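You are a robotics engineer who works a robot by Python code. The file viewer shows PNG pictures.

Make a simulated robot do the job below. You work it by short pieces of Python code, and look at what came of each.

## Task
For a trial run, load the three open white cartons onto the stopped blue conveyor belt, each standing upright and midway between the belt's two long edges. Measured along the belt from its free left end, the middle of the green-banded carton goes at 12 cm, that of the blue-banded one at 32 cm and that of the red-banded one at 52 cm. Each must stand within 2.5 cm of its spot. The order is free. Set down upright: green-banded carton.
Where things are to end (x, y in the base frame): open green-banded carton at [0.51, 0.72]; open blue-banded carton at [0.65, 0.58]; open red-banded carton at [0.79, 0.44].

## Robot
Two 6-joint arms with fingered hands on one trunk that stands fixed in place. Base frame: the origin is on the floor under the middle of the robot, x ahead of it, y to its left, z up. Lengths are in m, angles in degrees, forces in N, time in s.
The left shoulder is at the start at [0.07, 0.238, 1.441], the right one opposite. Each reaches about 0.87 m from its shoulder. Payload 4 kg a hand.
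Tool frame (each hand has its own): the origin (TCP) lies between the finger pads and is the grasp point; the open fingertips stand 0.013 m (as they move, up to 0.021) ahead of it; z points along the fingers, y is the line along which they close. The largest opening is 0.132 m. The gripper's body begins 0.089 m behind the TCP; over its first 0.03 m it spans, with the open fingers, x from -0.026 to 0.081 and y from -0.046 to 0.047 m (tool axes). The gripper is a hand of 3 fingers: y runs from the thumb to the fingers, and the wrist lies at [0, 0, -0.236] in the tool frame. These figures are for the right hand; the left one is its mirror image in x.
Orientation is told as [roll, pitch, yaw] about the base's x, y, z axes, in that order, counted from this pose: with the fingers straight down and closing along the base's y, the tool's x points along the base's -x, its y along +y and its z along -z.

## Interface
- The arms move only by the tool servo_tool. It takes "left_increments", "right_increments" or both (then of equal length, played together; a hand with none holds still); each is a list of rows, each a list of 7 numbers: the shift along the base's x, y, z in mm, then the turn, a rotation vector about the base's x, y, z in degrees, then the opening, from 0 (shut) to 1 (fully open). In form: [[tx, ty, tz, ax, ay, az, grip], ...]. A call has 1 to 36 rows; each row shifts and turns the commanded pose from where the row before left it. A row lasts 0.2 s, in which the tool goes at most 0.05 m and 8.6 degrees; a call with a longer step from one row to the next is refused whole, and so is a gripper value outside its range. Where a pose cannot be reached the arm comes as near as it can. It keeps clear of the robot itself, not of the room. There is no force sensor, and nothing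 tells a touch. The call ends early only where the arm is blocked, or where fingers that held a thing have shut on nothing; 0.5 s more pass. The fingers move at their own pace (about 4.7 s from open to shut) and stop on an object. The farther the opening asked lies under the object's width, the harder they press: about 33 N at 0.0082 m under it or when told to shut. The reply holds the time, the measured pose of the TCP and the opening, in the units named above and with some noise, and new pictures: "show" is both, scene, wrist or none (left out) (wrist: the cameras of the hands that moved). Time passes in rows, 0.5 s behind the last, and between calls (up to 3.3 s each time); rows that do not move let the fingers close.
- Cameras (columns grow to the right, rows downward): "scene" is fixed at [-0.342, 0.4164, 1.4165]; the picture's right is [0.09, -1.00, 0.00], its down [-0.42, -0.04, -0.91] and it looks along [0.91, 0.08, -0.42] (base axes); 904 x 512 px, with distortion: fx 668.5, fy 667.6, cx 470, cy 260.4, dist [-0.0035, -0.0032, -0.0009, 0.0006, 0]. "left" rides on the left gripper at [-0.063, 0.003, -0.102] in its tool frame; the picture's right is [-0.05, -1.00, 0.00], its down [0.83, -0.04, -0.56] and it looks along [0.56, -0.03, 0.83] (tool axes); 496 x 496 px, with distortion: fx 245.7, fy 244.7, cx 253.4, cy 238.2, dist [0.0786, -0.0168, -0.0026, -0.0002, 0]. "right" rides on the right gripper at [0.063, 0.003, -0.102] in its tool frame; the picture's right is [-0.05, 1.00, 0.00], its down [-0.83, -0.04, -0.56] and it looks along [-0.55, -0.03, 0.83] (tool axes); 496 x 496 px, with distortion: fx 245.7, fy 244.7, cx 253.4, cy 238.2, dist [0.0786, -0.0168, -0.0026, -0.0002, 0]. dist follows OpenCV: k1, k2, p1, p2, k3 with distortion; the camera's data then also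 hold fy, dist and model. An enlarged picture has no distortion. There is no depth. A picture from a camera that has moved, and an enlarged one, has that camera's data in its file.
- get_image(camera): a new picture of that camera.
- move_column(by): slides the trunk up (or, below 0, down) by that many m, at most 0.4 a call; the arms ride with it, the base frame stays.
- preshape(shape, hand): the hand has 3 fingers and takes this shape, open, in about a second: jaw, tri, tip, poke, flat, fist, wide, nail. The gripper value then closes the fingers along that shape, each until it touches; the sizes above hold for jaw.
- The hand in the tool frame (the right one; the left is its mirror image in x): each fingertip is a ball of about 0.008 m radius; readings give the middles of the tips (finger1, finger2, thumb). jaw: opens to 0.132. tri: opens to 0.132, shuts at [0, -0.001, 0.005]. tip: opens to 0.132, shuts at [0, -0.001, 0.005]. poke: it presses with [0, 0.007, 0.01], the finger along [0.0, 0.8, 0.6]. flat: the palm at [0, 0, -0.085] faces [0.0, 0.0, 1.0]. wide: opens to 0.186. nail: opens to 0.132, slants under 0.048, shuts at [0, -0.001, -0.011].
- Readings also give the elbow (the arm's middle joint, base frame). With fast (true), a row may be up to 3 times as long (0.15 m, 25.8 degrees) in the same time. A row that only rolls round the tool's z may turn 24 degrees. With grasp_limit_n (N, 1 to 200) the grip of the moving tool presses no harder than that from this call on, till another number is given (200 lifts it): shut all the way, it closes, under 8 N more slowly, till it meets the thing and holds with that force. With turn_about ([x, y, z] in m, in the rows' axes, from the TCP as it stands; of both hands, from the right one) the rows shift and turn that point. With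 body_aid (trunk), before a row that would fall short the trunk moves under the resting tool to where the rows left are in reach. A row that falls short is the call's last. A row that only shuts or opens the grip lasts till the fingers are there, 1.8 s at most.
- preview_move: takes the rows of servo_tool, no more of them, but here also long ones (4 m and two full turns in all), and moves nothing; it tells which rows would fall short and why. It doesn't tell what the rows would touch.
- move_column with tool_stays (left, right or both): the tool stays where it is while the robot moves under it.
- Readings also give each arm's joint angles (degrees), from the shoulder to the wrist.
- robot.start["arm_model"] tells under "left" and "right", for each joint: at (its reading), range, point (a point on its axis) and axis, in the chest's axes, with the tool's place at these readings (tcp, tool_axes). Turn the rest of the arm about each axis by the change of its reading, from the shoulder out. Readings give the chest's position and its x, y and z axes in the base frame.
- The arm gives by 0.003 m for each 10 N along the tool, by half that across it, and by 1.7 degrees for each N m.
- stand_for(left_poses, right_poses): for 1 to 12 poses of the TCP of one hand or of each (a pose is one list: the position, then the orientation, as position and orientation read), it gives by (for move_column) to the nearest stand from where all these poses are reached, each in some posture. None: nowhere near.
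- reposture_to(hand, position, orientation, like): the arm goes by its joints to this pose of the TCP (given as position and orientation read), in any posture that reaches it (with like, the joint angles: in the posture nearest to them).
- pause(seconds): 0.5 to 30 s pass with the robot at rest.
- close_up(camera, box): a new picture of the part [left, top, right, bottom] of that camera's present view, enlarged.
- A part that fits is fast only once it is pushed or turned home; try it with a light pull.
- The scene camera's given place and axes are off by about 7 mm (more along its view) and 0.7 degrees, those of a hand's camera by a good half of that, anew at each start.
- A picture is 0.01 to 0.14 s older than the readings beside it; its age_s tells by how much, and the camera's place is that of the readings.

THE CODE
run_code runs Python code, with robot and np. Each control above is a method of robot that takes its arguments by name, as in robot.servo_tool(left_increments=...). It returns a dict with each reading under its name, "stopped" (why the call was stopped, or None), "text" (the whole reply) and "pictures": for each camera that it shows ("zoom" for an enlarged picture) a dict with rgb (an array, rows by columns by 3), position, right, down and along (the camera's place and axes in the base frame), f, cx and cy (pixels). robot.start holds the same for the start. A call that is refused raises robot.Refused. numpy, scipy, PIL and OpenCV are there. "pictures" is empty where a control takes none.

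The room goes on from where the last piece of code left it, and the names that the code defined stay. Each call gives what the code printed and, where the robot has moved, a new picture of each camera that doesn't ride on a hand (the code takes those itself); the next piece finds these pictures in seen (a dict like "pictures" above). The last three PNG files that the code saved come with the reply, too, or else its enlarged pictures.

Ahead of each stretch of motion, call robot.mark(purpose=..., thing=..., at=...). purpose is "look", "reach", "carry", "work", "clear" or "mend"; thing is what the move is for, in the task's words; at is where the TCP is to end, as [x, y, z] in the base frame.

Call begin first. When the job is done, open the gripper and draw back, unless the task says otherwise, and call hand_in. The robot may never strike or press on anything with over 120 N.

Request:
begin()

```text
The code runs in /workdir/runs/start0.
time_s: 0.0
left_position: [0.657, 0.2383, 1.1589]
left_orientation: [0.1, 0.0, 0.2]
left_width: 0.132
left_shape: jaw
left_fingertips: [[-0.0116, 0.0738, 0.0046], [0.012, 0.0747, 0.0046], [0.0002, -0.075, 0.0036]]
left_joint angles: [56.6, 0.0, 0.0, 58.9, 0.0, -115.3, 90.1]
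left_elbow: [0.3558, 0.2398, 1.2895]
right_position: [0.6578, -0.2379, 1.1603]
right_orientation: [0.1, 0.1, 0.0]
right_width: 0.132
right_shape: jaw
right_fingertips: [[0.0127, 0.0736, 0.0047], [-0.0116, 0.0742, 0.0043], [0.0, -0.0752, 0.0044]]
right_joint angles: [56.7, 0.0, 0.0, 58.9, 0.0, -115.4, -90.0]
right_elbow: [0.3523, -0.2362, 1.289]
trunk travel left (down, up): [-0.887, 0.053]
chest position: [0.0057, 0.0006, 1.441]
chest axes: [[1.0, 0.0, -0.0039], [0.0, 1.0, 0.0], [0.0039, 0.0, 1.0]]
at 0 s; pictures: scene
```

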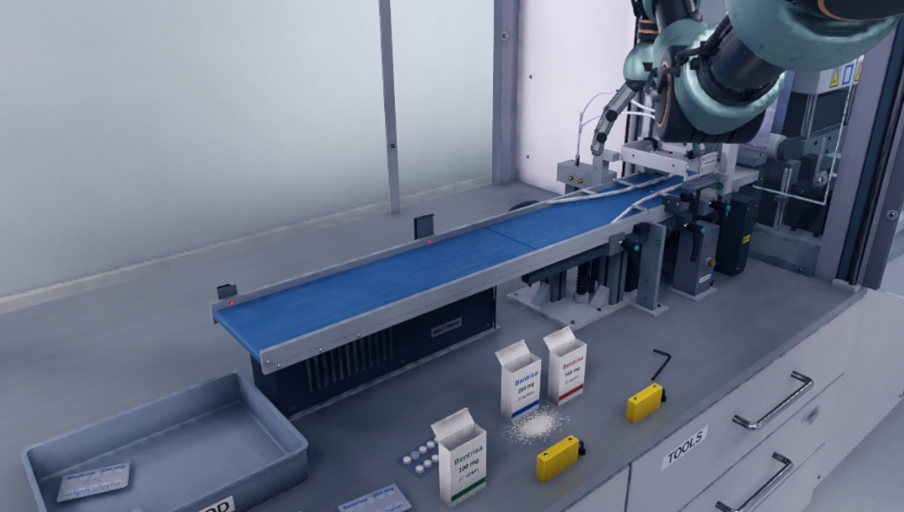

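```python
from PIL import Image
print(robot.start.keys())
for k,v in robot.start.items():
    if k not in('pictures',): print(k, v)
p=robot.start['pictures']['scene']
print({k:v for k,v in p.items() if k!='rgb'})
z=robot.close_up(camera='scene',box=[400,310,700,512])
print(z['text'])
zz=z['pictures']['zoom']; print({k:v for k,v in zz.items() if k!='rgb'}, zz['rgb'].shape)
Image.fromarray(zz['rgb']).save('z1.png')
l=robot.get_image(camera='left'); r=robot.get_image(camera='right')
Image.fromarray(l['pictures']['left']['rgb']).save('l.png')
Image.fromarray(r['pictures']['right']['rgb']).save('r.png')
print({k:v for k,v in l['pictures']['left'].items() if k!='rgb'})
```

```text
dict_keys(['stopped', 'text', 'time_s', 'left_position', 'left_orientation', 'left_width', 'left_shape', 'left_fingertips', 'left_joint angles', 'left_elbow', 'right_position', 'right_orientation', 'right_width', 'right_shape', 'right_fingertips', 'right_joint angles', 'right_elbow', 'trunk travel left (down, up)', 'chest position', 'chest axes', 'pictures', 'arm_model'])
stopped None
text time_s: 0.0
left_position: [0.657, 0.2383, 1.1589]
left_orientation: [0.1, 0.0, 0.2]
left_width: 0.132
left_shape: jaw
left_fingertips: [[-0.0116, 0.0738, 0.0046], [0.012, 0.0747, 0.0046], [0.0002, -0.075, 0.0036]]
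left_joint angles: [56.6, 0.0, 0.0, 58.9, 0.0, -115.3, 90.1]
left_elbow: [0.3558, 0.2398, 1.2895]
right_position: [0.6578, -0.2379, 1.1603]
right_orientation: [0.1, 0.1, 0.0]
right_width: 0.132
right_shape: jaw
right_fingertips: [[0.0127, 0.0736, 0.0047], [-0.0116, 0.0742, 0.0043], [0.0, -0.0752, 0.0044]]
right_joint angles: [56.7, 0.0, 0.0, 58.9, 0.0, -115.4, -90.0]
right_elbow: [0.3523, -0.2362, 1.289]
trunk travel left (down, up): [-0.887, 0.053]
chest position: [0.0057, 0.0006, 1.441]
chest axes: [[1.0, 0.0, -0.0039], [0.0, 1.0, 0.0], [0.0039, 0.0, 1.0]]
time_s 0.0
left_position [0.657, 0.2383, 1.1589]
left_orientation [0.1, 0.0, 0.2]
left_width 0.132
left_shape jaw
left_fingertips [[-0.0116, 0.0738, 0.0046], [0.012, 0.0747, 0.0046], [0.0002, -0.075, 0.0036]]
left_joint angles [56.6, 0.0, 0.0, 58.9, 0.0, -115.3, 90.1]
left_elbow [0.3558, 0.2398, 1.2895]
right_position [0.6578, -0.2379, 1.1603]
right_orientation [0.1, 0.1, 0.0]
right_width 0.132
right_shape jaw
right_fingertips [[0.0127, 0.0736, 0.0047], [-0.0116, 0.0742, 0.0043], [0.0, -0.0752, 0.0044]]
right_joint angles [56.7, 0.0, 0.0, 58.9, 0.0, -115.4, -90.0]
right_elbow [0.3523, -0.2362, 1.289]
trunk travel left (down, up) [-0.887, 0.053]
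chest position [0.0057, 0.0006, 1.441]
chest axes [[1.0, 0.0, -0.0039], [0.0, 1.0, 0.0], [0.0039, 0.0, 1.0]]
arm_model {'left': {'at': [56.56, 0.02, 0.0, 58.92, 0.04, -115.3, 90.09], 'range': [[-66.0, 170.0], [-23.0, 147.0], [0.0, 0.0], [2.0, 144.0], [-164.0, 164.0], [-115.0, 115.0], [-172.0, 172.0]], 'point': [[0.0644, 0.1678, 0.0007], [0.0644, 0.2376, 0.0007], [0.1449, 0.2377, -0.052], [0.349, 0.2377, -0.1499], [0.4529, 0.2378, -0.1331], [0.6462, 0.2378, -0.0401], [0.6466, 0.2378, -0.0951]], 'axis': [[0.0, -1.0, 0.0], [0.5479, 0.0, 0.8366], [0.0, 0.0, 0.0], [0.0003, -1.0, -0.0002], [-0.9011, -0.0002, -0.4336], [0.0, -1.0, 0.0004], [-0.0069, 0.0004, 1.0]], 'slides': [False, False, False, False, False, False, False], 'tcp': [0.6478, 0.2377, -0.2764], 'tool_axes': [[-1.0, -0.0015, -0.0069], [-0.0015, 1.0, -0.0004], [0.0069, -0.0004, -1.0]]}, 'right': {'at': [56.65, 0.01, 0.0, 58.92, 0.0, -115.41, -89.99], 'range': [[-66.0, 170.0], [-23.0, 147.0], [0.0, 0.0], [2.0, 144.0], [-164.0, 164.0], [-115.0, 115.0], [-172.0, 172.0]], 'point': [[0.0644, -0.1679, 0.0007], [0.0644, -0.2377, 0.0007], [0.145, -0.2377, -0.0519], [0.3492, -0.2377, -0.1494], [0.4531, -0.2377, -0.1324], [0.6463, -0.2378, -0.0391], [0.6466, -0.2378, -0.0941]], 'axis': [[0.0, -1.0, 0.0], [-0.5465, 0.0, -0.8375], [0.0, 0.0, 0.0], [-0.0001, -1.0, 0.0], [0.9004, -0.0001, 0.4351], [-0.0001, -1.0, 0.0], [0.0066, 0.0, -1.0]], 'slides': [False, False, False, False, False, False, False], 'tcp': [0.6478, -0.2378, -0.2755], 'tool_axes': [[-1.0, 0.0002, -0.0066], [0.0002, 1.0, 0.0], [0.0066, 0.0, -1.0]]}}
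{'position': array([-0.342 ,  0.4164,  1.4165]), 'right': array([ 0.0856, -0.9963,  0.    ]), 'down': array([-0.4155, -0.0357, -0.9089]), 'along': array([ 0.9055,  0.0778, -0.4171]), 'f': 668.5, 'cx': 470.0, 'cy': 260.4, 'fy': 667.6, 'dist': array([-0.0035, -0.0032, -0.0009,  0.0006,  0.    ]), 'model': 'radial', 'age_s': 0.049}
2.53 times; it has an f, cx and cy of its own
{'position': array([-0.342 ,  0.4164,  1.4165]), 'right': array([ 0.0856, -0.9963,  0.    ]), 'down': array([-0.4155, -0.0357, -0.9089]), 'along': array([ 0.9055,  0.0778, -0.4171]), 'f': 1690.8, 'cx': 249.5, 'cy': -125.8, 'age_s': 0.049} (513, 904, 3)
{'position': array([0.7202, 0.2414, 1.2599]), 'right': array([ 5.530e-02, -9.985e-01,  3.000e-04]), 'down': array([-0.8301, -0.0457,  0.5559]), 'along': array([-0.555 , -0.031 , -0.8312]), 'f': 245.7, 'cx': 253.4, 'cy': 238.2, 'fy': 244.7, 'dist': array([ 0.0786, -0.0168, -0.0026, -0.0002,  0.    ]), 'model': 'radial', 'age_s': 0.04}
at 0 s; pictures: z1.png, l.png, r.png
```

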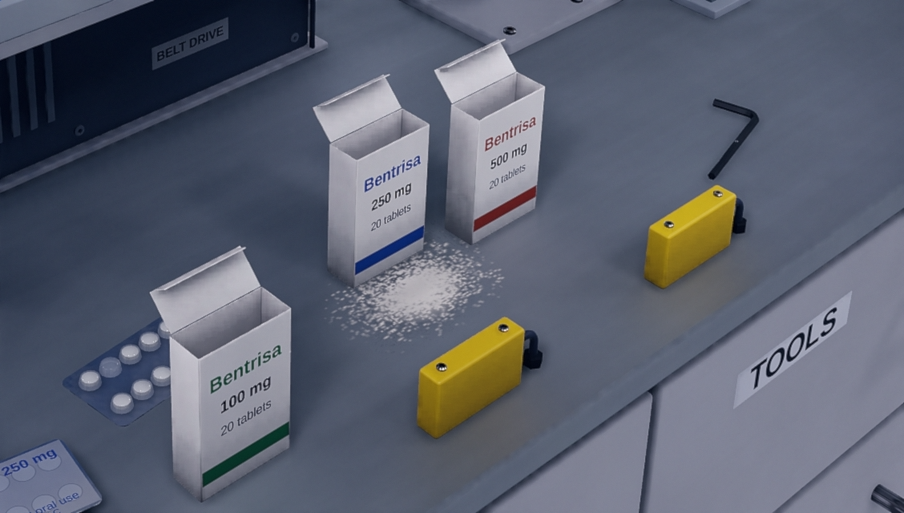

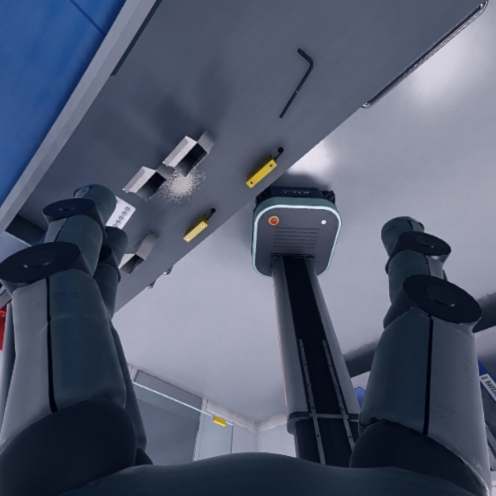

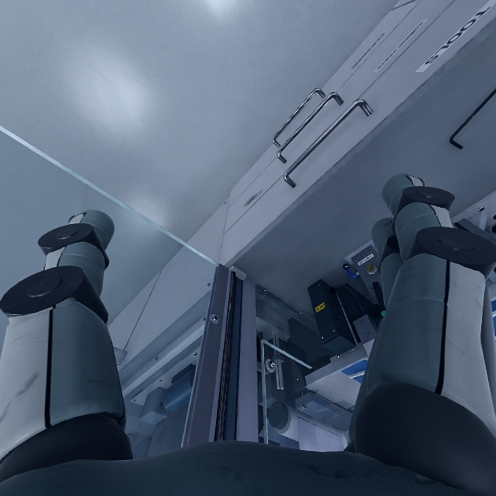

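```python
import cv2
def cu(cam,box,name=None):
    z=robot.close_up(camera=cam,box=box)['pictures']['zoom']
    if name: Image.fromarray(z['rgb']).save(name)
    return z
def ray(p,u,v):
    f=p['f']; fy=p.get('fy',f)
    if 'dist' in p and p['dist'] is not None:
        K=np.array([[f,0,p['cx']],[0,fy,p['cy']],[0,0,1.]])
        x,y=cv2.undistortPoints(np.array([[[u,v]]],float),K,np.array(p['dist']))[0,0]
    else:
        x=(u-p['cx'])/f; y=(v-p['cy'])/fy
    d=np.array(p['right'])*x+np.array(p['down'])*y+np.array(p['along'])
    return np.array(p['position'],float), d/np.linalg.norm(d)
def onz(p,u,v,z):
    o,d=ray(p,u,v); return o+d*(z-o[2])/d[2]
def tri(*obs):
    A=np.zeros((3,3));b=np.zeros(3);R=[]
    for p,u,v in obs:
        o,d=ray(p,u,v);M=np.eye(3)-np.outer(d,d);A+=M;b+=M@o;R.append((o,M))
    X=np.linalg.solve(A,b)
    return X,[float(np.linalg.norm(M@(X-o))) for o,M in R]
def proj(p,X):
    X=np.array(X,float)-p['position']
    x=X@p['right'];y=X@p['down'];z=X@p['along']
    x/=z;y/=z
    if 'dist' in p:
        k1,k2,p1,p2,k3=p['dist'];r2=x*x+y*y
        c=1+k1*r2+k2*r2*r2
        x,y=x*c+2*p1*x*y+p2*(r2+2*x*x), y*c+p1*(r2+2*y*y)+2*p2*x*y
    return np.array([p['cx']+p['f']*x,p['cy']+p.get('fy',p['f'])*y])
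S0=robot.start['pictures']['scene']; Z1=zz
L1=cu('left',[100,110,300,310],'L1.png')
Z2=cu('scene',[190,200,500,400],'Z2.png')
Z3=cu('scene',[450,100,800,330],'Z3.png')
print(L1['rgb'].shape)
```

```text
(496, 496, 3)
at 0 s; pictures: L1.png, Z2.png, Z3.png
```

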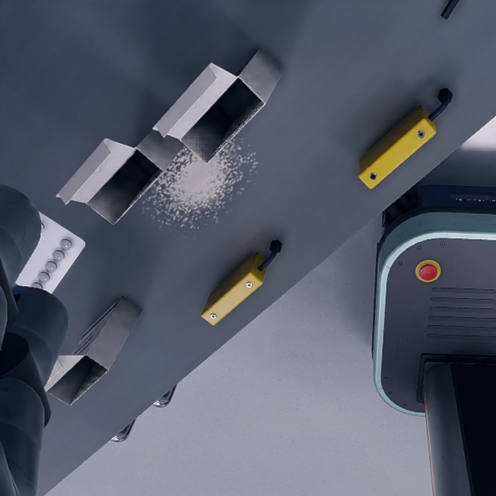

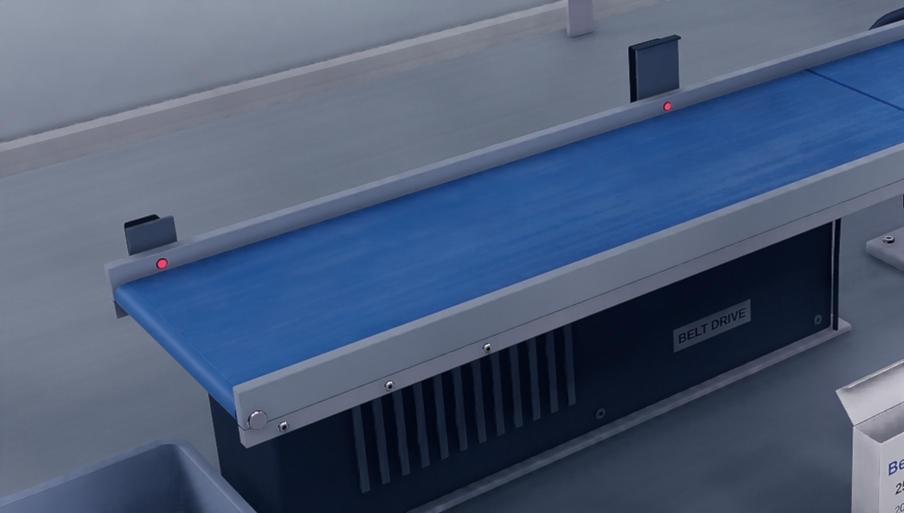

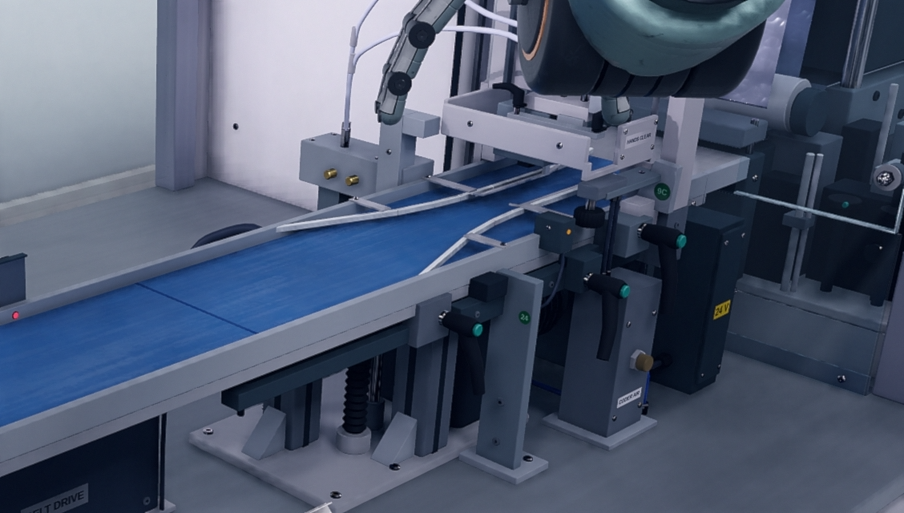

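```python
Za=cu('scene',[470,318,630,428],'Za.png')
Zb=cu('scene',[400,402,600,512],'Zb.png')
La=cu('left',[115,120,225,230])
Image.fromarray(La['rgb']).resize((992,992),Image.LANCZOS).save('La.png')
for nm,a,b in [('s1a',(669,225),(373,176)),('s1b',(719,193),(421,134)),('s2a',(441,367),(213.5,317)),('s2b',(504,328),(249,285))]:
    print(nm,tri((Z1,*a),(L1,*b)))
```

```text
s1a (array([0.53669457, 0.23300943, 0.7833783 ]), [0.0014078792439105028, 0.001407879243910396])
s1b (array([0.57278167, 0.1972366 , 0.78380983]), [0.001818422688088245, 0.0018184226880882536])
s2a (array([0.39325298, 0.37453962, 0.78509512]), [0.00022209094671539484, 0.00022209094671554584])
s2b (array([0.42939995, 0.33911441, 0.78472254]), [0.000868492437627441, 0.0008684924376276416])
at 0 s; pictures: Za.png, Zb.png, La.png
```

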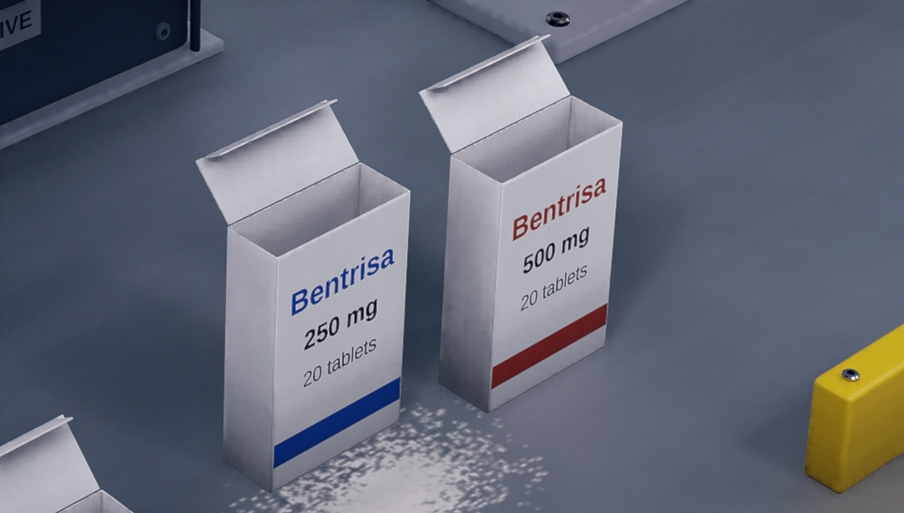

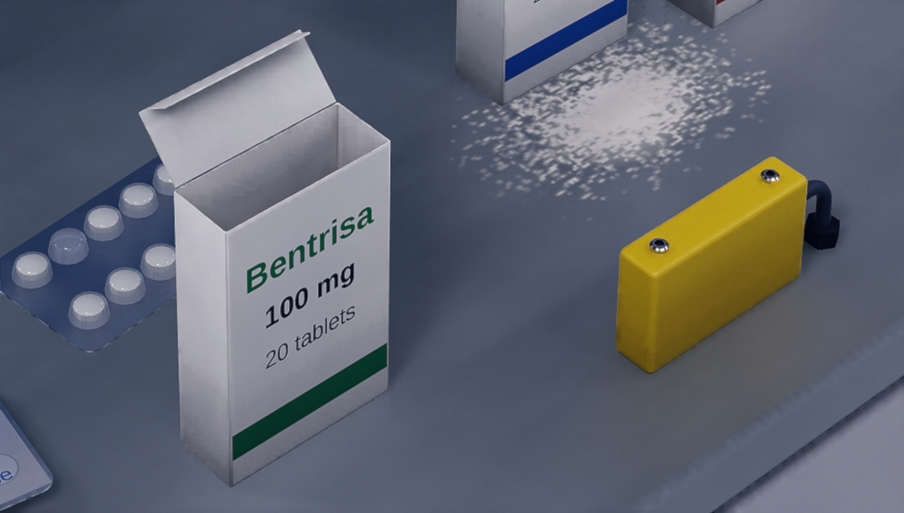

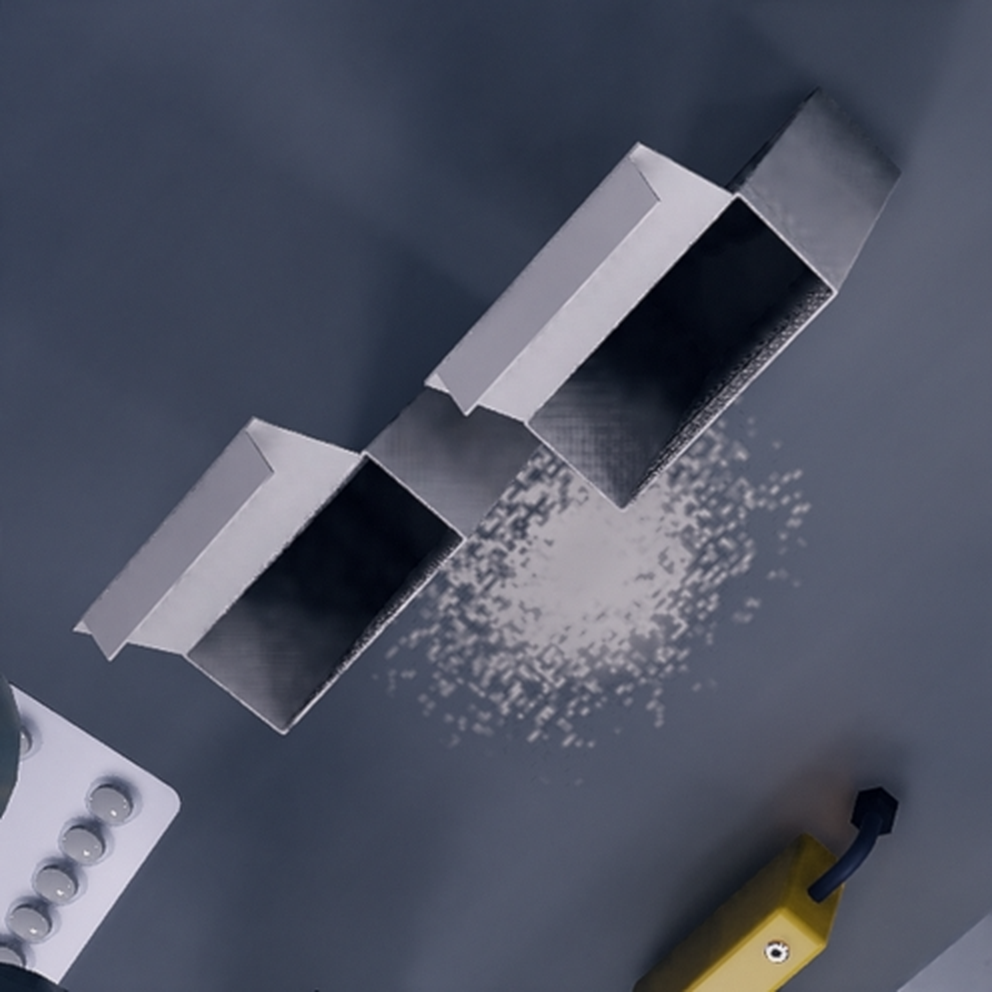

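```python
np.set_printoptions(precision=4,suppress=True)
def h(u,v): return ((u+.5)/2-.5,(v+.5)/2-.5)
C={}
pts={'red':{'FL':((502,184),(624,508)),'FR':((622,123),(836,292)),'BR':((571,96),(738,193)),'BL':((451,154),(526,423)),'flapL':((419,91),(425,382)),'flapR':((541,38),(638,143)),'tipR':((549,36),(660,201))},
'blue':{'FL':((276,258),(284,734)),'FR':((410,191),(464,539)),'BR':((360,162),(365,453)),'BL':((228,226),(186,655)),'flapL':((195,161),(74,630)),'flapR':((328,102),(252,418)),'tipR':((337,100),(273,471))}}
for c in pts:
    C[c]={}
    for k,(a,b) in pts[c].items():
        X,e=tri((Za,*a),(La,*h(*b)));C[c][k]=X;print(c,k,X,np.round(e,4))
print('red bottom FR',tri((Za,604,346),(La,*h(901,174))))
for k,a,b in [('FR',(389,141),(108,370)),('FL',(227,232),(70,404)),('BR',(337,103),(84,354)),('botFR',(387,390),(142,308))]:
    print('green',k,tri((Zb,*a),(L1,*b)))
```

```text
red FL [0.561  0.3514 0.8377] [0.0011 0.0011]
red FR [0.6042 0.3083 0.8374] [0.0015 0.0015]
red BR [0.6207 0.3251 0.8376] [0.0014 0.0014]
red BL [0.5771 0.3682 0.8386] [0.001 0.001]
red flapL [0.5894 0.3799 0.8559] [0.0012 0.0012]
red flapR [0.6318 0.3371 0.8547] [0.0024 0.0024]
red tipR [0.624  0.334  0.8599] [0.0013 0.0013]
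blue FL [0.5093 0.426  0.8384] [0.0006 0.0006]
blue FR [0.5533 0.3828 0.8384] [0.0013 0.0013]
blue BR [0.5695 0.3994 0.8386] [0.0011 0.0011]
blue BL [0.526  0.4424 0.8388] [0.0006 0.0006]
blue flapL [0.5379 0.4543 0.856 ] [0.0008 0.0008]
blue flapR [0.5809 0.4117 0.8554] [0.0018 0.0018]
blue tipR [0.5732 0.4082 0.8607] [0.0012 0.0012]
red bottom FR (array([0.6043, 0.3082, 0.7428]), [0.0016353557268099902, 0.0016353557268099358])
green FR (array([0.3693, 0.4563, 0.8389]), [0.00012662882252472796, 0.0001266288225246577])
green FL (array([0.3267, 0.499 , 0.838 ]), [0.00032661234019876277, 0.0003266123401988121])
green BR (array([0.3858, 0.4732, 0.8388]), [0.0004339946610564307, 0.00043399466105618255])
green botFR (array([0.3708, 0.4565, 0.7423]), [0.000602932376509883, 0.0006029323765100745])
at 0 s; pictures: none, as the robot has not moved
```

```python
Lb=cu('left',[0,0,200,200])
Image.fromarray(Lb['rgb']).resize((992,992),Image.LANCZOS).save('Lb.png')
Zc=cu('scene',[195,275,365,385],'Zc.png')
Zd=cu('scene',[450,195,620,290],'Zd.png')
es=np.array([1,-1,0])/2**.5; en=np.array([1,1,0])/2**.5; ez=np.array([0,0,1.])
def sn(X): return np.array([X@es,X@en,X[2]])
for z in [0.84,0.86,0.88,0.9,0.92]:
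    print(z,[sn(onz(Z2,*p,z)) for p in [(122,287),(807,69),(236,388),(900,146)]])
for t in [(0.51,0.72,0),(0.65,0.58,0),(0.79,0.44,0)]: print(sn(np.array(t)))
```

```text
0.84 [array([-0.2131,  1.1352,  0.84  ]), array([0.4168, 1.1356, 0.84  ]), array([-0.2077,  0.9619,  0.84  ]), array([0.3634, 0.959 , 0.84  ])]
0.86 [array([-0.2243,  1.0976,  0.86  ]), array([0.3837, 1.098 , 0.86  ]), array([-0.2191,  0.9303,  0.86  ]), array([0.3322, 0.9276, 0.86  ])]
0.88 [array([-0.2355,  1.06  ,  0.88  ]), array([0.3507, 1.0605, 0.88  ]), array([-0.2305,  0.8988,  0.88  ]), array([0.301 , 0.8961, 0.88  ])]
0.9 [array([-0.2467,  1.0225,  0.9   ]), array([0.3176, 1.0229, 0.9   ]), array([-0.2419,  0.8672,  0.9   ]), array([0.2698, 0.8647, 0.9   ])]
0.92 [array([-0.2579,  0.9849,  0.92  ]), array([0.2845, 0.9853, 0.92  ]), array([-0.2533,  0.8357,  0.92  ]), array([0.2386, 0.8332, 0.92  ])]
[-0.1485  0.8697  0.    ]
[0.0495 0.8697 0.    ]
[0.2475 0.8697 0.    ]
at 0 s; pictures: Lb.png, Zc.png, Zd.png
```

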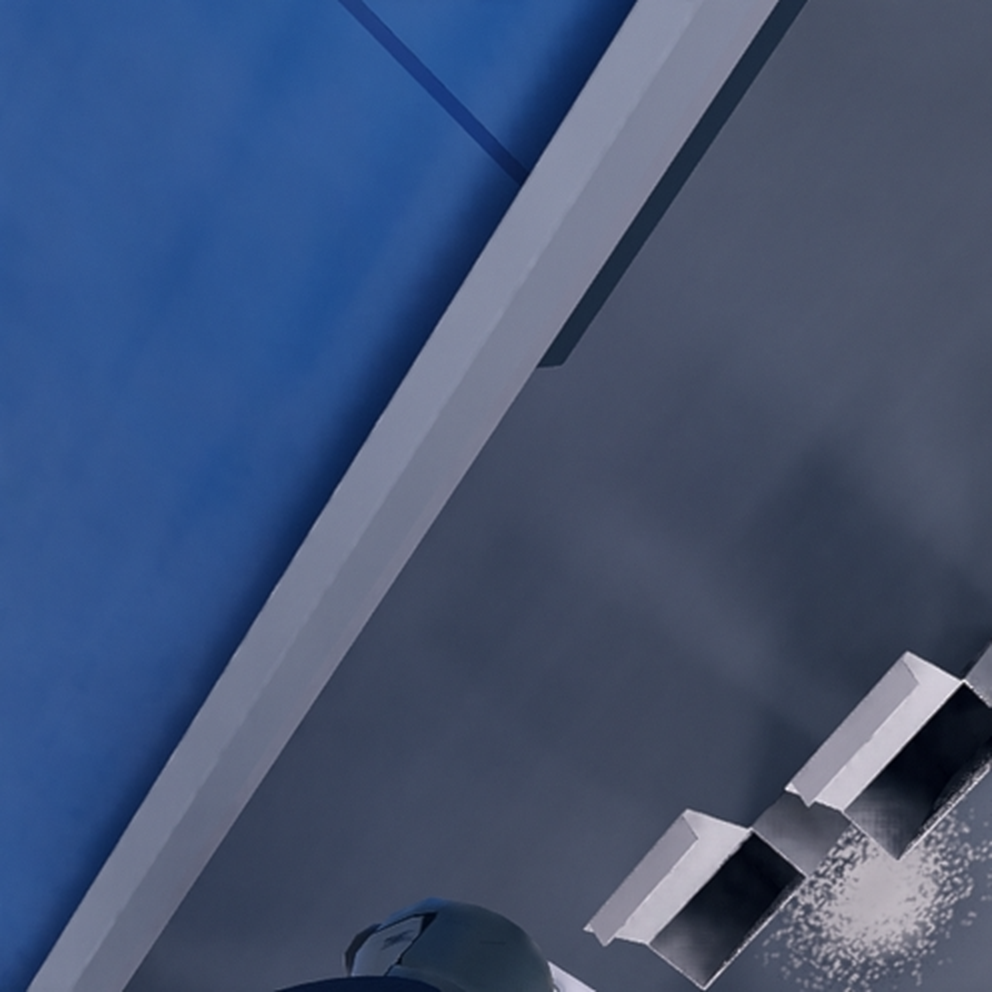

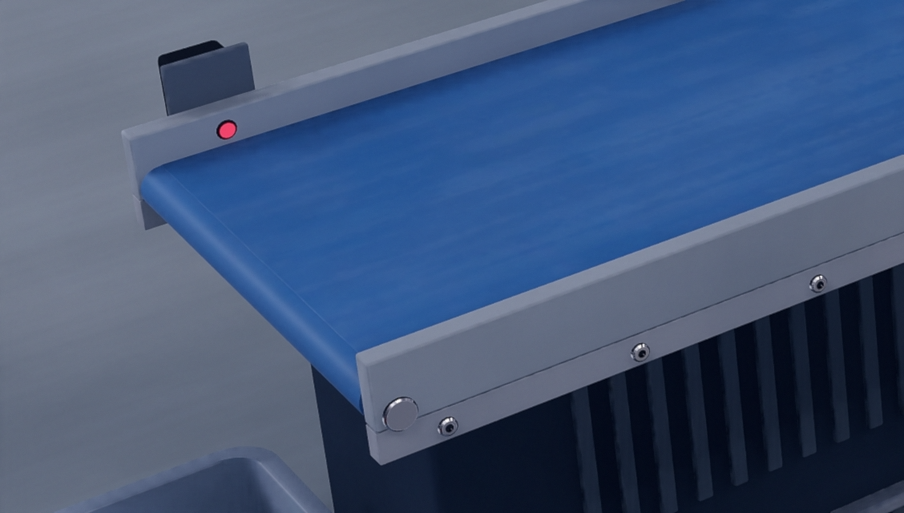

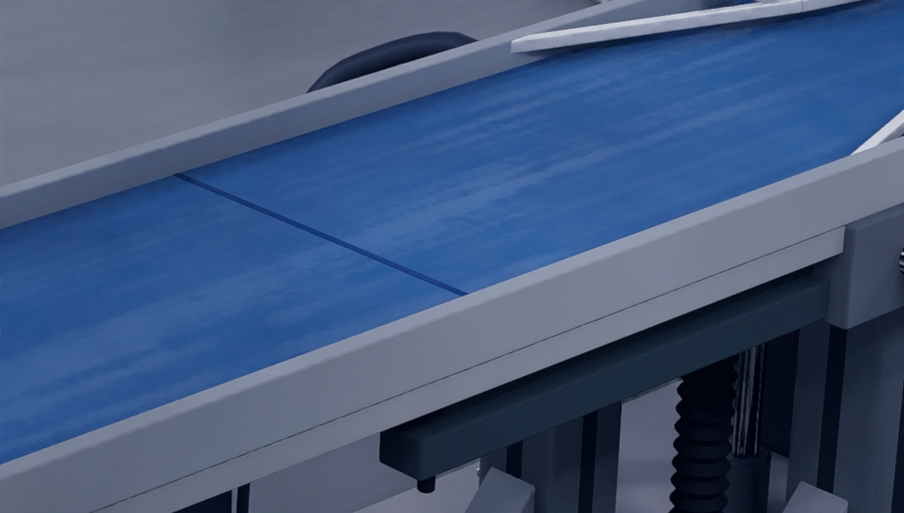

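```python
for z in [0.91,0.92,0.93,0.94,0.95,0.96]:
    print(z,'seam S',sn(onz(Zd,175,174,z))[:2],sn(onz(Zd,465,294,z))[:2],'L',sn(onz(Lb,*h(343,0),z))[:2],sn(onz(Lb,*h(524,180),z))[:2])
for z in [0.92,0.93,0.94,0.95,0.96,0.97]:
    print(z,'rail inner top S',sn(onz(Zd,465,294,z))[:2],sn(onz(Zc,357,353,z))[:2],'L',sn(onz(Lb,*h(637,0),z))[:2],sn(onz(Lb,*h(28,990),z))[:2],'far rail top',sn(onz(Zc,128,137,z))[:2], 'belt far end',sn(onz(Zc,163,165,z))[:2])
```

```text
0.91 seam S [0.2996 1.0047] [0.3031 0.8525] L [0.2369 0.8429] [0.2381 0.803 ]
0.92 seam S [0.2831 0.9859] [0.2865 0.8367] L [0.2398 0.8382] [0.241  0.7994]
0.93 seam S [0.2666 0.9671] [0.2699 0.8209] L [0.2427 0.8336] [0.2439 0.7959]
0.94 seam S [0.2501 0.9483] [0.2533 0.8051] L [0.2456 0.8289] [0.2468 0.7924]
0.95 seam S [0.2336 0.9295] [0.2368 0.7893] L [0.2485 0.8243] [0.2496 0.7889]
0.96 seam S [0.2171 0.9107] [0.2202 0.7735] L [0.2514 0.8196] [0.2525 0.7854]
0.92 rail inner top S [0.2865 0.8367] [-0.2536  0.8381] L [0.2829 0.7996] [-0.0332  0.7958] far rail top [-0.2554  1.0147] belt far end [-0.2538  0.9881]
0.93 rail inner top S [0.2699 0.8209] [-0.2593  0.8223] L [0.2846 0.7961] [-0.0222  0.7924] far rail top [-0.2611  0.9954] belt far end [-0.2595  0.9693]
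0.94 rail inner top S [0.2533 0.8051] [-0.265   0.8065] L [0.2862 0.7926] [-0.0113  0.789 ] far rail top [-0.2667  0.976 ] belt far end [-0.2652  0.9504]
0.95 rail inner top S [0.2368 0.7893] [-0.2707  0.7907] L [0.2878 0.7891] [-0.0003  0.7856] far rail top [-0.2724  0.9566] belt far end [-0.2709  0.9316]
0.96 rail inner top S [0.2202 0.7735] [-0.2764  0.7749] L [0.2895 0.7855] [0.0106 0.7822] far rail top [-0.2781  0.9372] belt far end [-0.2766  0.9127]
0.97 rail inner top S [0.2036 0.7577] [-0.2821  0.759 ] L [0.2911 0.782 ] [0.0215 0.7788] far rail top [-0.2837  0.9178] belt far end [-0.2823  0.8939]
at 0 s; pictures: none, as the robot has not moved
```

```python
from scipy.spatial.transform import Rotation as Rot, Slerp
from scipy.optimize import least_squares
R0=np.diag([-1.,1,-1])
def R_of(o): return Rot.from_euler('xyz',o,degrees=True).as_matrix()@R0
def o_of(R): return Rot.from_matrix(R@R0.T).as_euler('xyz',degrees=True)
def P(s,n,z): return s*es+n*en+z*ez
def Rt(t,yaw=0):
    t=np.radians(t); z=np.sin(t)*en-np.cos(t)*ez; y=-es; x=np.cross(y,z)
    return Rot.from_euler('z',yaw,degrees=True).as_matrix()@np.c_[x,y,z]
am=robot.start['arm_model']['left']
def fk(q,dz=0):
    T=np.eye(4);pts=[]
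    for i in range(7):
        a=np.array(am['axis'][i]);p=np.array(am['point'][i])
        pts.append(T[:3,:3]@p+T[:3,3])
        if np.linalg.norm(a)<.5: continue
        R=Rot.from_rotvec(a/np.linalg.norm(a)*np.radians(q[i]-am['at'][i])).as_matrix()
        M=np.eye(4);M[:3,:3]=R;M[:3,3]=p-R@p;T=T@M
    c=np.array([0.0057,0.0006,1.441+dz])
    return T[:3,:3]@np.array(am['tcp'])+T[:3,3]+c, T[:3,:3]@np.array(am['tool_axes']).T, np.array(pts)+c
def ik(p,R,q0,dz=0):
    idx=[0,1,3,4,5,6]
    def f(x):
        q=np.zeros(7);q[idx]=x;a,B,_=fk(q,dz)
        return np.r_[(a-p)*5,Rot.from_matrix(B@R.T).as_rotvec()]
    r=least_squares(f,np.array(q0)[idx]);q=np.zeros(7);q[idx]=r.x
    return q,np.linalg.norm(r.fun)
cen={c:np.mean([C[c][k] for k in('FL','FR','BR','BL')],0) for c in C}
cen['green']=(np.array([0.3267,0.499,0.838])+np.array([0.3858,0.4732,0.8388]))/2
for c in cen: print(c,sn(cen[c]))
tg={'red':P(0.2485,0.869,0),'blue':P(0.0495,0.869,0),'green':P(-0.1495,0.869,0)}
RG=Rt(55); print(o_of(RG))
poses=[]
for c in['red','blue','green']:
    a=cen[c].copy();a[2]=0.808;b=tg[c]+ez*1.008
    poses+= [a-0.008*en,a-0.008*en+0.2*ez,b-0.008*en]
for dz in[-0.12,-0.16,-0.2]:
    q=np.array(am['at']);print(dz)
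    for p in poses:
        q,e=ik(p,RG,q,dz);print(sn(p),np.round(q),round(e,4),sn(fk(q,dz)[2][3]))
print(robot.stand_for(left_poses=[list(p)+list(o_of(RG)) for p in poses])['text'])
print('post',sn(onz(S0,860,292,0.742)),'table edge',sn(onz(S0,632,462,0.742)),'tray',sn(onz(S0,307,445,0.80)),sn(onz(S0,305,480,0.742)))
```

```text
red [0.1785 0.6569 0.8379]
blue [0.0897 0.6733 0.8385]
green [-0.0918  0.5956  0.8384]
[  0. -55.  45.]
-0.12
[0.1785 0.6489 0.808 ] [  7.  -6.   0.  77. -55. -51. 157.] 0.0 [-0.0479  0.2435  1.0087]
[0.1785 0.6489 1.008 ] [ 10. -10.   0. 109. -45. -75. 127.] 0.0 [-0.0179  0.2415  1.0168]
[0.2485 0.861  1.008 ] [ 49.   6.   0.  47. -36. -57. 141.] 0.0 [0.0426 0.4267 1.1372]
[0.0897 0.6653 0.808 ] [ -3.   5.   0.  88. -43. -51. 155.] 0.0 [-0.1278  0.2487  1.0013]
[0.0897 0.6653 1.008 ] [  2.  10.   0. 119. -29. -81. 132.] 0.0 [-0.1268  0.2851  1.0069]
[0.0495 0.861  1.008 ] [ 21.  31.   0.  84.  -7. -65. 135.] 0.0 [-0.1459  0.4268  1.0781]
[-0.0918  0.5876  0.808 ] [-36.  25.   0. 109. -38. -50. 175.] 0.0 [-0.3188  0.2122  1.0694]
[-0.0918  0.5876  1.008 ] [-51.  90.   0. 143.  -5. -92. 214.] 0.0772 [-0.3324  0.4579  1.2983]
[-0.1495  0.861   1.008 ] [-31.  90.   0.  92.  18. -40. 188.] 0.0027 [-0.3274  0.4628  1.3062]
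-0.16
[0.1785 0.6489 0.808 ] [  6.  -6.   0.  85. -51. -56. 150.] 0.0 [-0.0493  0.2365  0.9679]
[0.1785 0.6489 1.008 ] [ 14. -11.   0. 112. -45. -80. 122.] 0.0 [-0.0024  0.2505  0.9833]
[0.2485 0.861  1.008 ] [ 50.   6.   0.  53. -34. -62. 137.] 0.0 [0.0436 0.4295 1.1013]
[0.0897 0.6653 0.808 ] [ -4.   6.   0.  96. -39. -57. 149.] 0.0 [-0.134   0.2481  0.9615]
[0.0897 0.6653 1.008 ] [  6.  11.   0. 123. -27. -88. 128.] 0.0 [-0.1163  0.3036  0.9713]
[0.0495 0.861  1.008 ] [ 24.  33.   0.  88.  -4. -71. 133.] 0.0 [-0.1476  0.4382  1.0486]
[-0.0918  0.5876  0.808 ] [-39.  31.   0. 117. -33. -57. 175.] 0.0 [-0.3418  0.2308  1.0497]
[-0.0918  0.5876  1.008 ] [-44.  90.   0. 147.   1. -99. 209.] 0.1391 [-0.3304  0.4599  1.2608]
[-0.1495  0.861   1.008 ] [-25.  90.   0.  93.  25. -46. 179.] 0.0781 [-0.3263  0.464   1.2693]
-0.2
[0.1785 0.6489 0.808 ] [  6.  -7.   0.  92. -49. -60. 143.] 0.0 [-0.0467  0.233   0.9283]
[0.1785 0.6489 1.008 ] [ 18. -11.   0. 115. -46. -85. 118.] 0.0 [0.0152 0.2626 0.9524]
[0.2485 0.861  1.008 ] [ 52.   6.   0.  56. -32. -67. 133.] 0.0 [0.0469 0.4343 1.0702]
[0.0897 0.6653 0.808 ] [ -4.   7.   0. 103. -35. -62. 144.] 0.0 [-0.1371  0.2515  0.922 ]
[0.0897 0.6653 1.008 ] [ 10.  11.   0. 126. -26. -94. 125.] 0.0 [-0.1022  0.3251  0.9385]
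[0.0495 0.861  1.008 ] [ 27.  35.   0.  91.  -2. -76. 131.] 0.0 [-0.146   0.4505  1.0206]
[-0.0918  0.5876  0.808 ] [-42.  40.   0. 125. -28. -64. 178.] 0.0 [-0.3643  0.2627  1.0381]
[-0.0918  0.5876  1.008 ] [ -35.   90.    0.  151.    8. -105.  205.] 0.1878 [-0.3282  0.4621  1.2246]
[-0.1495  0.861   1.008 ] [-17.  90.   0.  94.  32. -52. 170.] 0.1324 [-0.3253  0.4649  1.233 ]
by: None
post [0.9565 0.4982 0.742 ] table edge [0.1359 0.4842 0.742 ] tray [-0.2376  0.757   0.8   ] [-0.2468  0.7579  0.742 ]
at 0 s; pictures: scene
```

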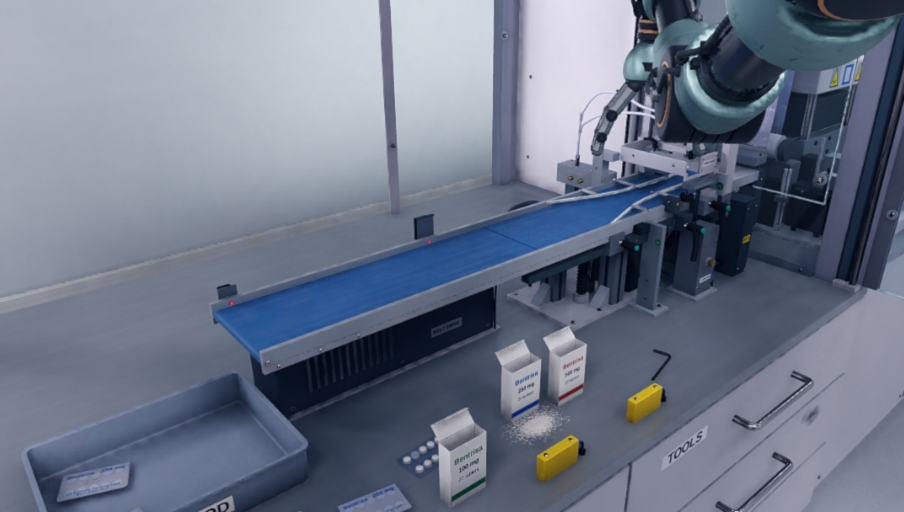

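```python
for c in['red','blue','green']:
  for dz in ([-0.04,-0.07,-0.1] if c!='green' else [0.05,0,-0.04,-0.07,-0.1]):
    for t in ([45,55,65,75] if c!='green' else [20,30,40,50,65,80]):
        a=cen[c].copy();a[2]=0.808;b=tg[c]+ez*1.008
        q=np.array([0,10,0,90,-40,-60,140.]);out=[]
        for p in[a-0.008*en,P(0.7*a@es+0.3*b@es,0.73,1.03),b-0.008*en+0.03*ez,b-0.008*en-0.07*Rt(t)[:,2]]:
            q,e=ik(p,Rt(t),np.array([0,10,0,90,-40,-60,140.]),dz);out.append(str(np.round(q[[0,1,3,4,5,6]]).astype(int))+('X' if e>1e-3 else ''))
        print(c,dz,t,*out)
```

```text
red -0.04 45 [ 13  -3  59 -47 -47 160] [ 24   3  84 -28 -76 133] [ 58   7  27 -30 -53 142] [ 45   5  56 -28 -67 136]
red -0.04 55 [ 13  -5  53 -68 -43 178] [ 20   0  85 -39 -66 138] [ 50   6  36 -41 -49 149] [ 38   2  60 -39 -60 143]
red -0.04 65 [ 15  -6  42 -93 -44 202] [ 16  -2  84 -53 -56 147] [ 47   4  36 -58 -44 163] [ 33   0  60 -55 -52 154]
red -0.04 75 [  28   -6   11 -117  -55  232]X [ 14  -3  79 -70 -49 161] [ 47   3  28 -81 -41 185] [ 31  -2  53 -75 -46 172]
red -0.07 45 [ 11  -3  68 -43 -52 154] [ 26   3  88 -28 -80 131] [ 56   7  36 -27 -59 137] [ 45   5  60 -27 -72 133]
red -0.07 55 [ 10  -5  63 -62 -46 169] [ 21   0  89 -38 -70 135] [ 49   6  43 -38 -54 144] [ 38   2  65 -38 -64 139]
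red -0.07 65 [ 11  -6  55 -85 -44 190] [ 17  -2  88 -50 -60 142] [ 45   4  45 -52 -48 155] [ 33   0  65 -52 -55 149]
red -0.07 75 [  15   -7   40 -108  -50  213] [ 14  -4  85 -66 -51 154] [ 43   3  41 -72 -43 172] [ 30  -2  60 -70 -48 165]
red -0.1 45 [ 10  -3  75 -41 -57 149] [ 28   3  90 -27 -84 129] [ 56   8  41 -26 -64 134] [ 47   5  62 -26 -75 131]
red -0.1 55 [  8  -5  72 -58 -49 162] [ 23   0  92 -37 -74 132] [ 49   6  49 -35 -58 140] [ 40   2  68 -36 -68 136]
red -0.1 65 [  7  -7  65 -79 -45 180] [ 18  -2  92 -48 -63 138] [ 45   5  51 -48 -51 149] [ 34   0  69 -49 -58 144]
red -0.1 75 [  10   -7   54 -101  -48  202] [ 15  -4  89 -62 -53 149] [ 42   3  48 -65 -45 163] [ 30  -2  66 -66 -50 158]
blue -0.04 45 [  3   6  71 -35 -47 154] [  9  22 102 -10 -80 137] [ 25  30  75   0 -66 130] [ 18  31  90   0 -75 134]
blue -0.04 55 [  2   4  67 -56 -41 171] [  4  18 103 -22 -70 140] [ 20  29  78 -11 -58 137] [ 11  29  94 -12 -66 140]
blue -0.04 65 [  3   2  58 -82 -39 195] [  1  14 102 -36 -60 147] [ 16  26  78 -24 -49 147] [  6  25  93 -27 -56 149]
blue -0.04 75 [   8    1   44 -108  -45  220] [ -2  12  98 -53 -51 159] [ 14  24  75 -43 -42 162] [  3  21  88 -47 -47 163]
blue -0.07 45 [  1   7  79 -31 -52 150] [ 11  23 105  -9 -84 136] [ 26  32  78   1 -71 129] [ 19  33  93   2 -79 133]
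blue -0.07 55 [  0   4  75 -50 -44 164] [  6  20 107 -20 -75 138] [ 21  30  82  -8 -62 136] [ 12  30  97  -9 -71 139]
blue -0.07 65 [  0   2  69 -74 -41 184] [  2  16 106 -33 -64 144] [ 16  28  83 -21 -54 144] [  7  27  97 -24 -61 146]
blue -0.07 75 [  2   1  57 -99 -43 208] [ -1  13 103 -49 -54 154] [ 13  26  81 -38 -45 157] [  3  22  94 -42 -51 158]
blue -0.1 45 [  0   8  86 -28 -57 147] [ 13  25 108  -7 -89 134] [ 28  33  81   3 -75 128] [ 22  35  95   4 -84 132]
blue -0.1 55 [ -2   5  83 -45 -48 158] [  8  21 110 -18 -79 137] [ 22  32  85  -6 -67 134] [ 14  32 100  -7 -75 138]
blue -0.1 65 [ -3   2  77 -67 -43 176] [  3  17 110 -31 -68 141] [ 17  30  87 -18 -58 142] [  8  29 101 -21 -65 144]
blue -0.1 75 [ -1   1  68 -92 -43 198] [  0  14 107 -45 -58 149] [ 14  27  85 -33 -49 152] [  4  24  98 -37 -55 154]
green 0.05 20 [-14  25  74  11 -47 137] [ -9  58  90  43 -67 139] [ 26  48  46  37 -65 105] [ 15  55  63  44 -70 115]
green 0.05 30 [-17  22  75  -6 -39 149] [-17  59  96  31 -59 150] [ 12  51  60  37 -55 116] [ -1  60  76  42 -58 130]
green 0.05 40 [-18  18  72 -29 -32 166] [-22  56  99  14 -54 161] [  3  52  67  29 -45 129] [-13  62  84  29 -47 147]
green 0.05 50 [-18  14  66 -61 -29 193] [-24  51 100  -4 -51 170] [ -3  50  71  13 -37 144] [-19  59  88   8 -42 164]
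green 0.05 65 [ -12    9   48 -108  -38  236] [-24  40  96 -35 -46 183] [ -6  45  69 -25 -28 175] [-20  48  85 -29 -37 186]
green 0.05 80 [   5    7   11 -132  -61  263]X [-21  31  86 -70 -43 205] [ -3  38  59 -77 -28 218] [-15  36  72 -74 -36 216]
green 0 20 [-19  30  87  14 -55 141] [-13  69  96  51 -67 145] [ 23  53  55  41 -72 109] [ 14  60  69  49 -75 118]
green 0 30 [-22  26  88  -2 -47 150] [-24  74 102  39 -57 162] [ 10  57  67  41 -61 120] [ -5  69  82  49 -59 135]
green 0 40 [-24  22  87 -21 -40 162] [-29  73 107  21 -55 175] [ -1  59  75  33 -50 134] [-21  77  91  37 -46 158]
green 0 50 [-25  17  82 -46 -35 180] [-30  65 108   2 -56 180] [ -8  59  80  18 -42 149] [-28  75  95  14 -44 178]
green 0 65 [-22  11  70 -90 -37 217] [-29  51 106 -27 -54 185] [-11  53  80 -15 -35 174] [-26  59  94 -21 -44 189]
green 0 80 [ -12    8   46 -121  -53  246] [-26  38  98 -58 -49 198] [ -9  45  72 -57 -33 204] [-21  43  84 -59 -41 207]
green -0.04 20 [-22  35  96  17 -60 145] [-26  90 100  65 -55 156] [ 23  56  60  43 -76 111] [ 14  64  72  52 -79 119]
green -0.04 30 [-26  31  98   1 -54 153] [-30  90 105  47 -54 172]X [  9  62  72  45 -64 123] [-10  79  86  57 -58 139]
green -0.04 40 [-28  25  97 -17 -47 161] [-36  90 110  27 -55 189]X [ -4  66  80  38 -52 138] [-28  90  93  44 -44 167]X
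green -0.04 50 [-29  20  93 -38 -41 174] [-43  90 113   8 -58 204]X [-58 113  85  12 -29 225] [-36  90  99  17 -45 192]X
green -0.04 65 [-27  13  82 -78 -38 205] [-35  63 112 -20 -60 193] [-16  61  86  -9 -39 177] [-35  74 101 -15 -50 201]
green -0.04 80 [ -21    9   64 -112  -49  234] [-30  46 105 -50 -55 196] [-14  51  81 -45 -37 199] [-26  51  92 -49 -47 204]
green -0.07 20 [-25  40 102  20 -63 149] [-21  90 100  67 -61 154]X [ 24  59  63  44 -80 112] [ 16  67  74  54 -82 120]
green -0.07 30 [-28  35 104   4 -58 155] [-25  90 106  51 -60 168]X [  8  65  75  48 -67 124] [-17  90  87  66 -53 143]X
green -0.07 40 [-31  29 103 -14 -52 162] [-31  90 112  31 -61 185]X [ -6  72  83  43 -53 141] [-22  90  93  48 -51 162]X
green -0.07 50 [-32  23 100 -34 -45 172] [-38  90 116  12 -63 200]X [-17  76  88  27 -44 161] [-31  90 100  22 -51 186]X
green -0.07 65 [-31  15  91 -70 -40 197] [-45  85 117 -13 -67 212] [-59 110  91  -7 -47 239] [-45  90 104 -11 -56 217]X
green -0.07 80 [ -25   10   75 -105  -47  226] [-33  54 111 -43 -61 197] [-17  57  86 -38 -41 198] [-31  59  98 -42 -52 205]
green -0.1 20 [-27  46 107  23 -66 154] [-15  90 100  69 -68 152]X [ 26  60  65  46 -83 112] [-33 111  75 106 -47 127]
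green -0.1 30 [-31  41 110   7 -61 159] [-19  90 107  54 -66 165]X [  8  69  77  51 -69 125] [-12  90  87  68 -59 140]X
green -0.1 40 [-33  34 110 -11 -56 164] [-25  90 113  36 -67 181]X [-10  80  86  49 -51 145] [-17  90  94  51 -57 157]X
green -0.1 50 [-34  26 107 -30 -50 171] [-33  90 118  16 -69 196]X [-26  90  91  32 -41 174]X [-26  90 101  28 -57 180]X
green -0.1 65 [-34  17  98 -64 -43 191] [-45  90 119  -9 -73 213]X [-40  94  94  -3 -45 213] [-41  90 106  -7 -61 212]X
green -0.1 80 [-29  12  84 -99 -47 219] [-38  65 116 -37 -68 202] [-68 115  91 -14 -66 252] [-37  71 103 -35 -59 211]
at 0 s; pictures: none, as the robot has not moved
```

```python
from scipy.interpolate import BSpline
state={'r':robot.start}
def cur(): 
    r=state['r']; return np.array(r['left_position']),R_of(r['left_orientation'])
def curve(ctrl):
    ctrl=np.array(ctrl);n=len(ctrl);k=min(2,n-1) if n!=4 else 2
    t=np.r_[np.zeros(k),np.linspace(0,1,n-k+1),np.ones(k)]
    X=BSpline(t,ctrl,k)(np.linspace(0,1,600));L=np.r_[0,np.cumsum(np.linalg.norm(np.diff(X,axis=0),axis=1))]
    return X,L
def prof(N,a=0.3):
    t=(np.arange(N)+.5)/N; v=np.minimum(1,np.minimum(t,1-t)/a); v=np.sin(v*np.pi/2)
    return np.r_[0,np.cumsum(v)/v.sum()]
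def plan(ctrl,Ra,Rb,N,g,rspan=(0,1)):
    X,L=curve(ctrl);u=prof(N)
    ps=np.c_[[np.interp(u*L[-1],L,X[:,i]) for i in range(3)]].T
    ur=np.clip((u-rspan[0])/(rspan[1]-rspan[0]),0,1)
    Rs=Slerp([0,1],Rot.from_matrix([Ra,Rb]))(ur)
    gs=np.broadcast_to(g,(N,))
    rows=[[float(x) for x in np.r_[(ps[i+1]-ps[i])*1000,np.degrees((Rs[i+1]*Rs[i].inv()).as_rotvec()),gs[i]]] for i in range(N)]
    return rows,ps,Rs.as_matrix()
def check(ps,Rs,q,dz=0,pr=True):
    for p,R in zip(ps,Rs):
        q,e=ik(p,R,q,dz)
        if pr: print(sn(p),np.round(q[[0,1,3,4,5,6]]).astype(int),'X' if e>1e-3 else '')
    return q
def go(rows,show='wrist',**k):
    r=robot.servo_tool(left_increments=rows,show=show,**k);state['r']=r
    print('stopped',r['stopped'],'t',r['time_s'],'sn',sn(np.array(r['left_position'])),r['left_orientation'],'w',r['left_width'],r['left_fingertips'],r['left_joint angles'],r['chest position'])
    return r
RGg=Rt(38)
gp=P(-0.0918,0.5956-0.004,0.808)
pre=gp-0.075*RGg[:,2]
p0,Ra=cur()
rows1,ps,Rs=plan([p0,pre-0.09*RGg[:,2]+0.04*es+0.03*en,pre],Ra,RGg,18,0.68)
q=check(ps,Rs,np.array(am['at']))
print(np.abs(np.linalg.norm(np.array(rows1)[:,:3],axis=1)).max())
rows2,ps,Rs=plan([pre,gp],RGg,RGg,6,0.68);q=check(ps,Rs,q,pr=False)
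ab=P(-0.1495,0.865,1.03)
rows3,ps,Rs=plan([gp,gp+0.08*ez,P(-0.09,0.71,1.04),P(-0.1495,0.865,1.05),ab],RGg,RGg,16,0.68);q=check(ps,Rs,q)
print(robot.preview_move(left_increments=rows1+[list(np.r_[(gp-pre)*1000,0,0,0,0.68])]+rows3)['text'])
```

```text
[0.2961 0.6331 1.1589] [  57    0   56    0 -114   90] 
[0.2919 0.6317 1.1563] [  56    0   59    0 -114   90] 
[0.2797 0.6278 1.1485] [  52    1   65    0 -116   91] 
[0.2606 0.6217 1.1363] [  46    1   73   -1 -117   93] 
[0.2362 0.6139 1.1205] [  39    3   83    0 -117   95] 
[0.2085 0.6053 1.1025] [  32    4   91    0 -116   97] 
[0.1799 0.5966 1.0837] [  24    7   99    1 -114  101] 
[0.1514 0.5881 1.0646] [  17    9  106    2 -111  105] 
[0.123  0.5799 1.0453] [  10   12  111    3 -107  110] 
[0.0946 0.5721 1.0257] [   2   15  115    4 -101  115] 
[0.0664 0.5646 1.0058] [ -6  18 118   5 -95 121] 
[0.0384 0.5577 0.9854] [-13  22 120   4 -88 127] 
[0.0107 0.5515 0.9645] [-20  24 120   2 -81 134] 
[-0.0168  0.5461  0.9428] [-26  26 119  -1 -73 141] 
[-0.0426  0.5423  0.9209] [-31  26 117  -5 -66 147] 
[-0.0646  0.5408  0.9004] [-33  26 114 -10 -60 153] 
[-0.0804  0.5417  0.8831] [-35  26 110 -13 -56 158] 
[-0.0892  0.5441  0.8713] [-35  25 107 -16 -53 160] 
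[-0.0918  0.5454  0.8671] [-35  25 106 -17 -52 161] 
35.33521467982265
[-0.0918  0.5916  0.808 ] [-24  23  87 -17 -42 159] 
[-0.0918  0.5917  0.8135] [-24  23  88 -16 -42 159] 
[-0.0918  0.5927  0.8296] [-26  25  92 -14 -45 159] 
[-0.0917  0.5966  0.8541] [-27  28  97 -11 -49 159] 
[-0.0916  0.6052  0.8838] [-29  33 103  -7 -53 160] 
[-0.0914  0.6189  0.9148] [-29  39 107  -3 -57 162] 
[-0.0911  0.6363  0.944 ] [-29  46 110   3 -60 164] 
[-0.0909  0.6567  0.9713] [-29  53 111   8 -61 167] 
[-0.0922  0.68    0.9961] [-28  60 111  14 -61 169] 
[-0.096   0.7064  1.0171] [-27  67 109  20 -60 170] 
[-0.1027  0.7357  1.0329] [-25  71 105  26 -57 168] 
[-0.1123  0.767   1.0424] [-21  71 100  30 -55 162] 
[-0.124   0.7985  1.0456] [-14  68  92  33 -54 152] 
[-0.1351  0.8275  1.0457] [ -8  64  85  35 -53 143] 
[-0.1439  0.8505  1.0426] [ -2  61  78  35 -53 135] 
[-0.1489  0.8634  1.0352] [  2  58  73  35 -52 130] 
[-0.1495  0.865   1.03  ] [  3  57  72  35 -51 129] 
left hand would fall short: row 2, 3, 4, 5, 6, 7, 8 (row 2: joint 5 at its end (1 is at the shoulder); short by 0.009 m and 1.0 degrees; another posture of the arm reaches the last pose; with body_aid the robot looks for a place from which the rows are in reach)
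left fingertips at the last pose, as now bent (base frame): [[0.461, 0.778, 1.035], [0.447, 0.765, 1.02], [0.559, 0.665, 1.028]]
at 0 s; pictures: scene
```

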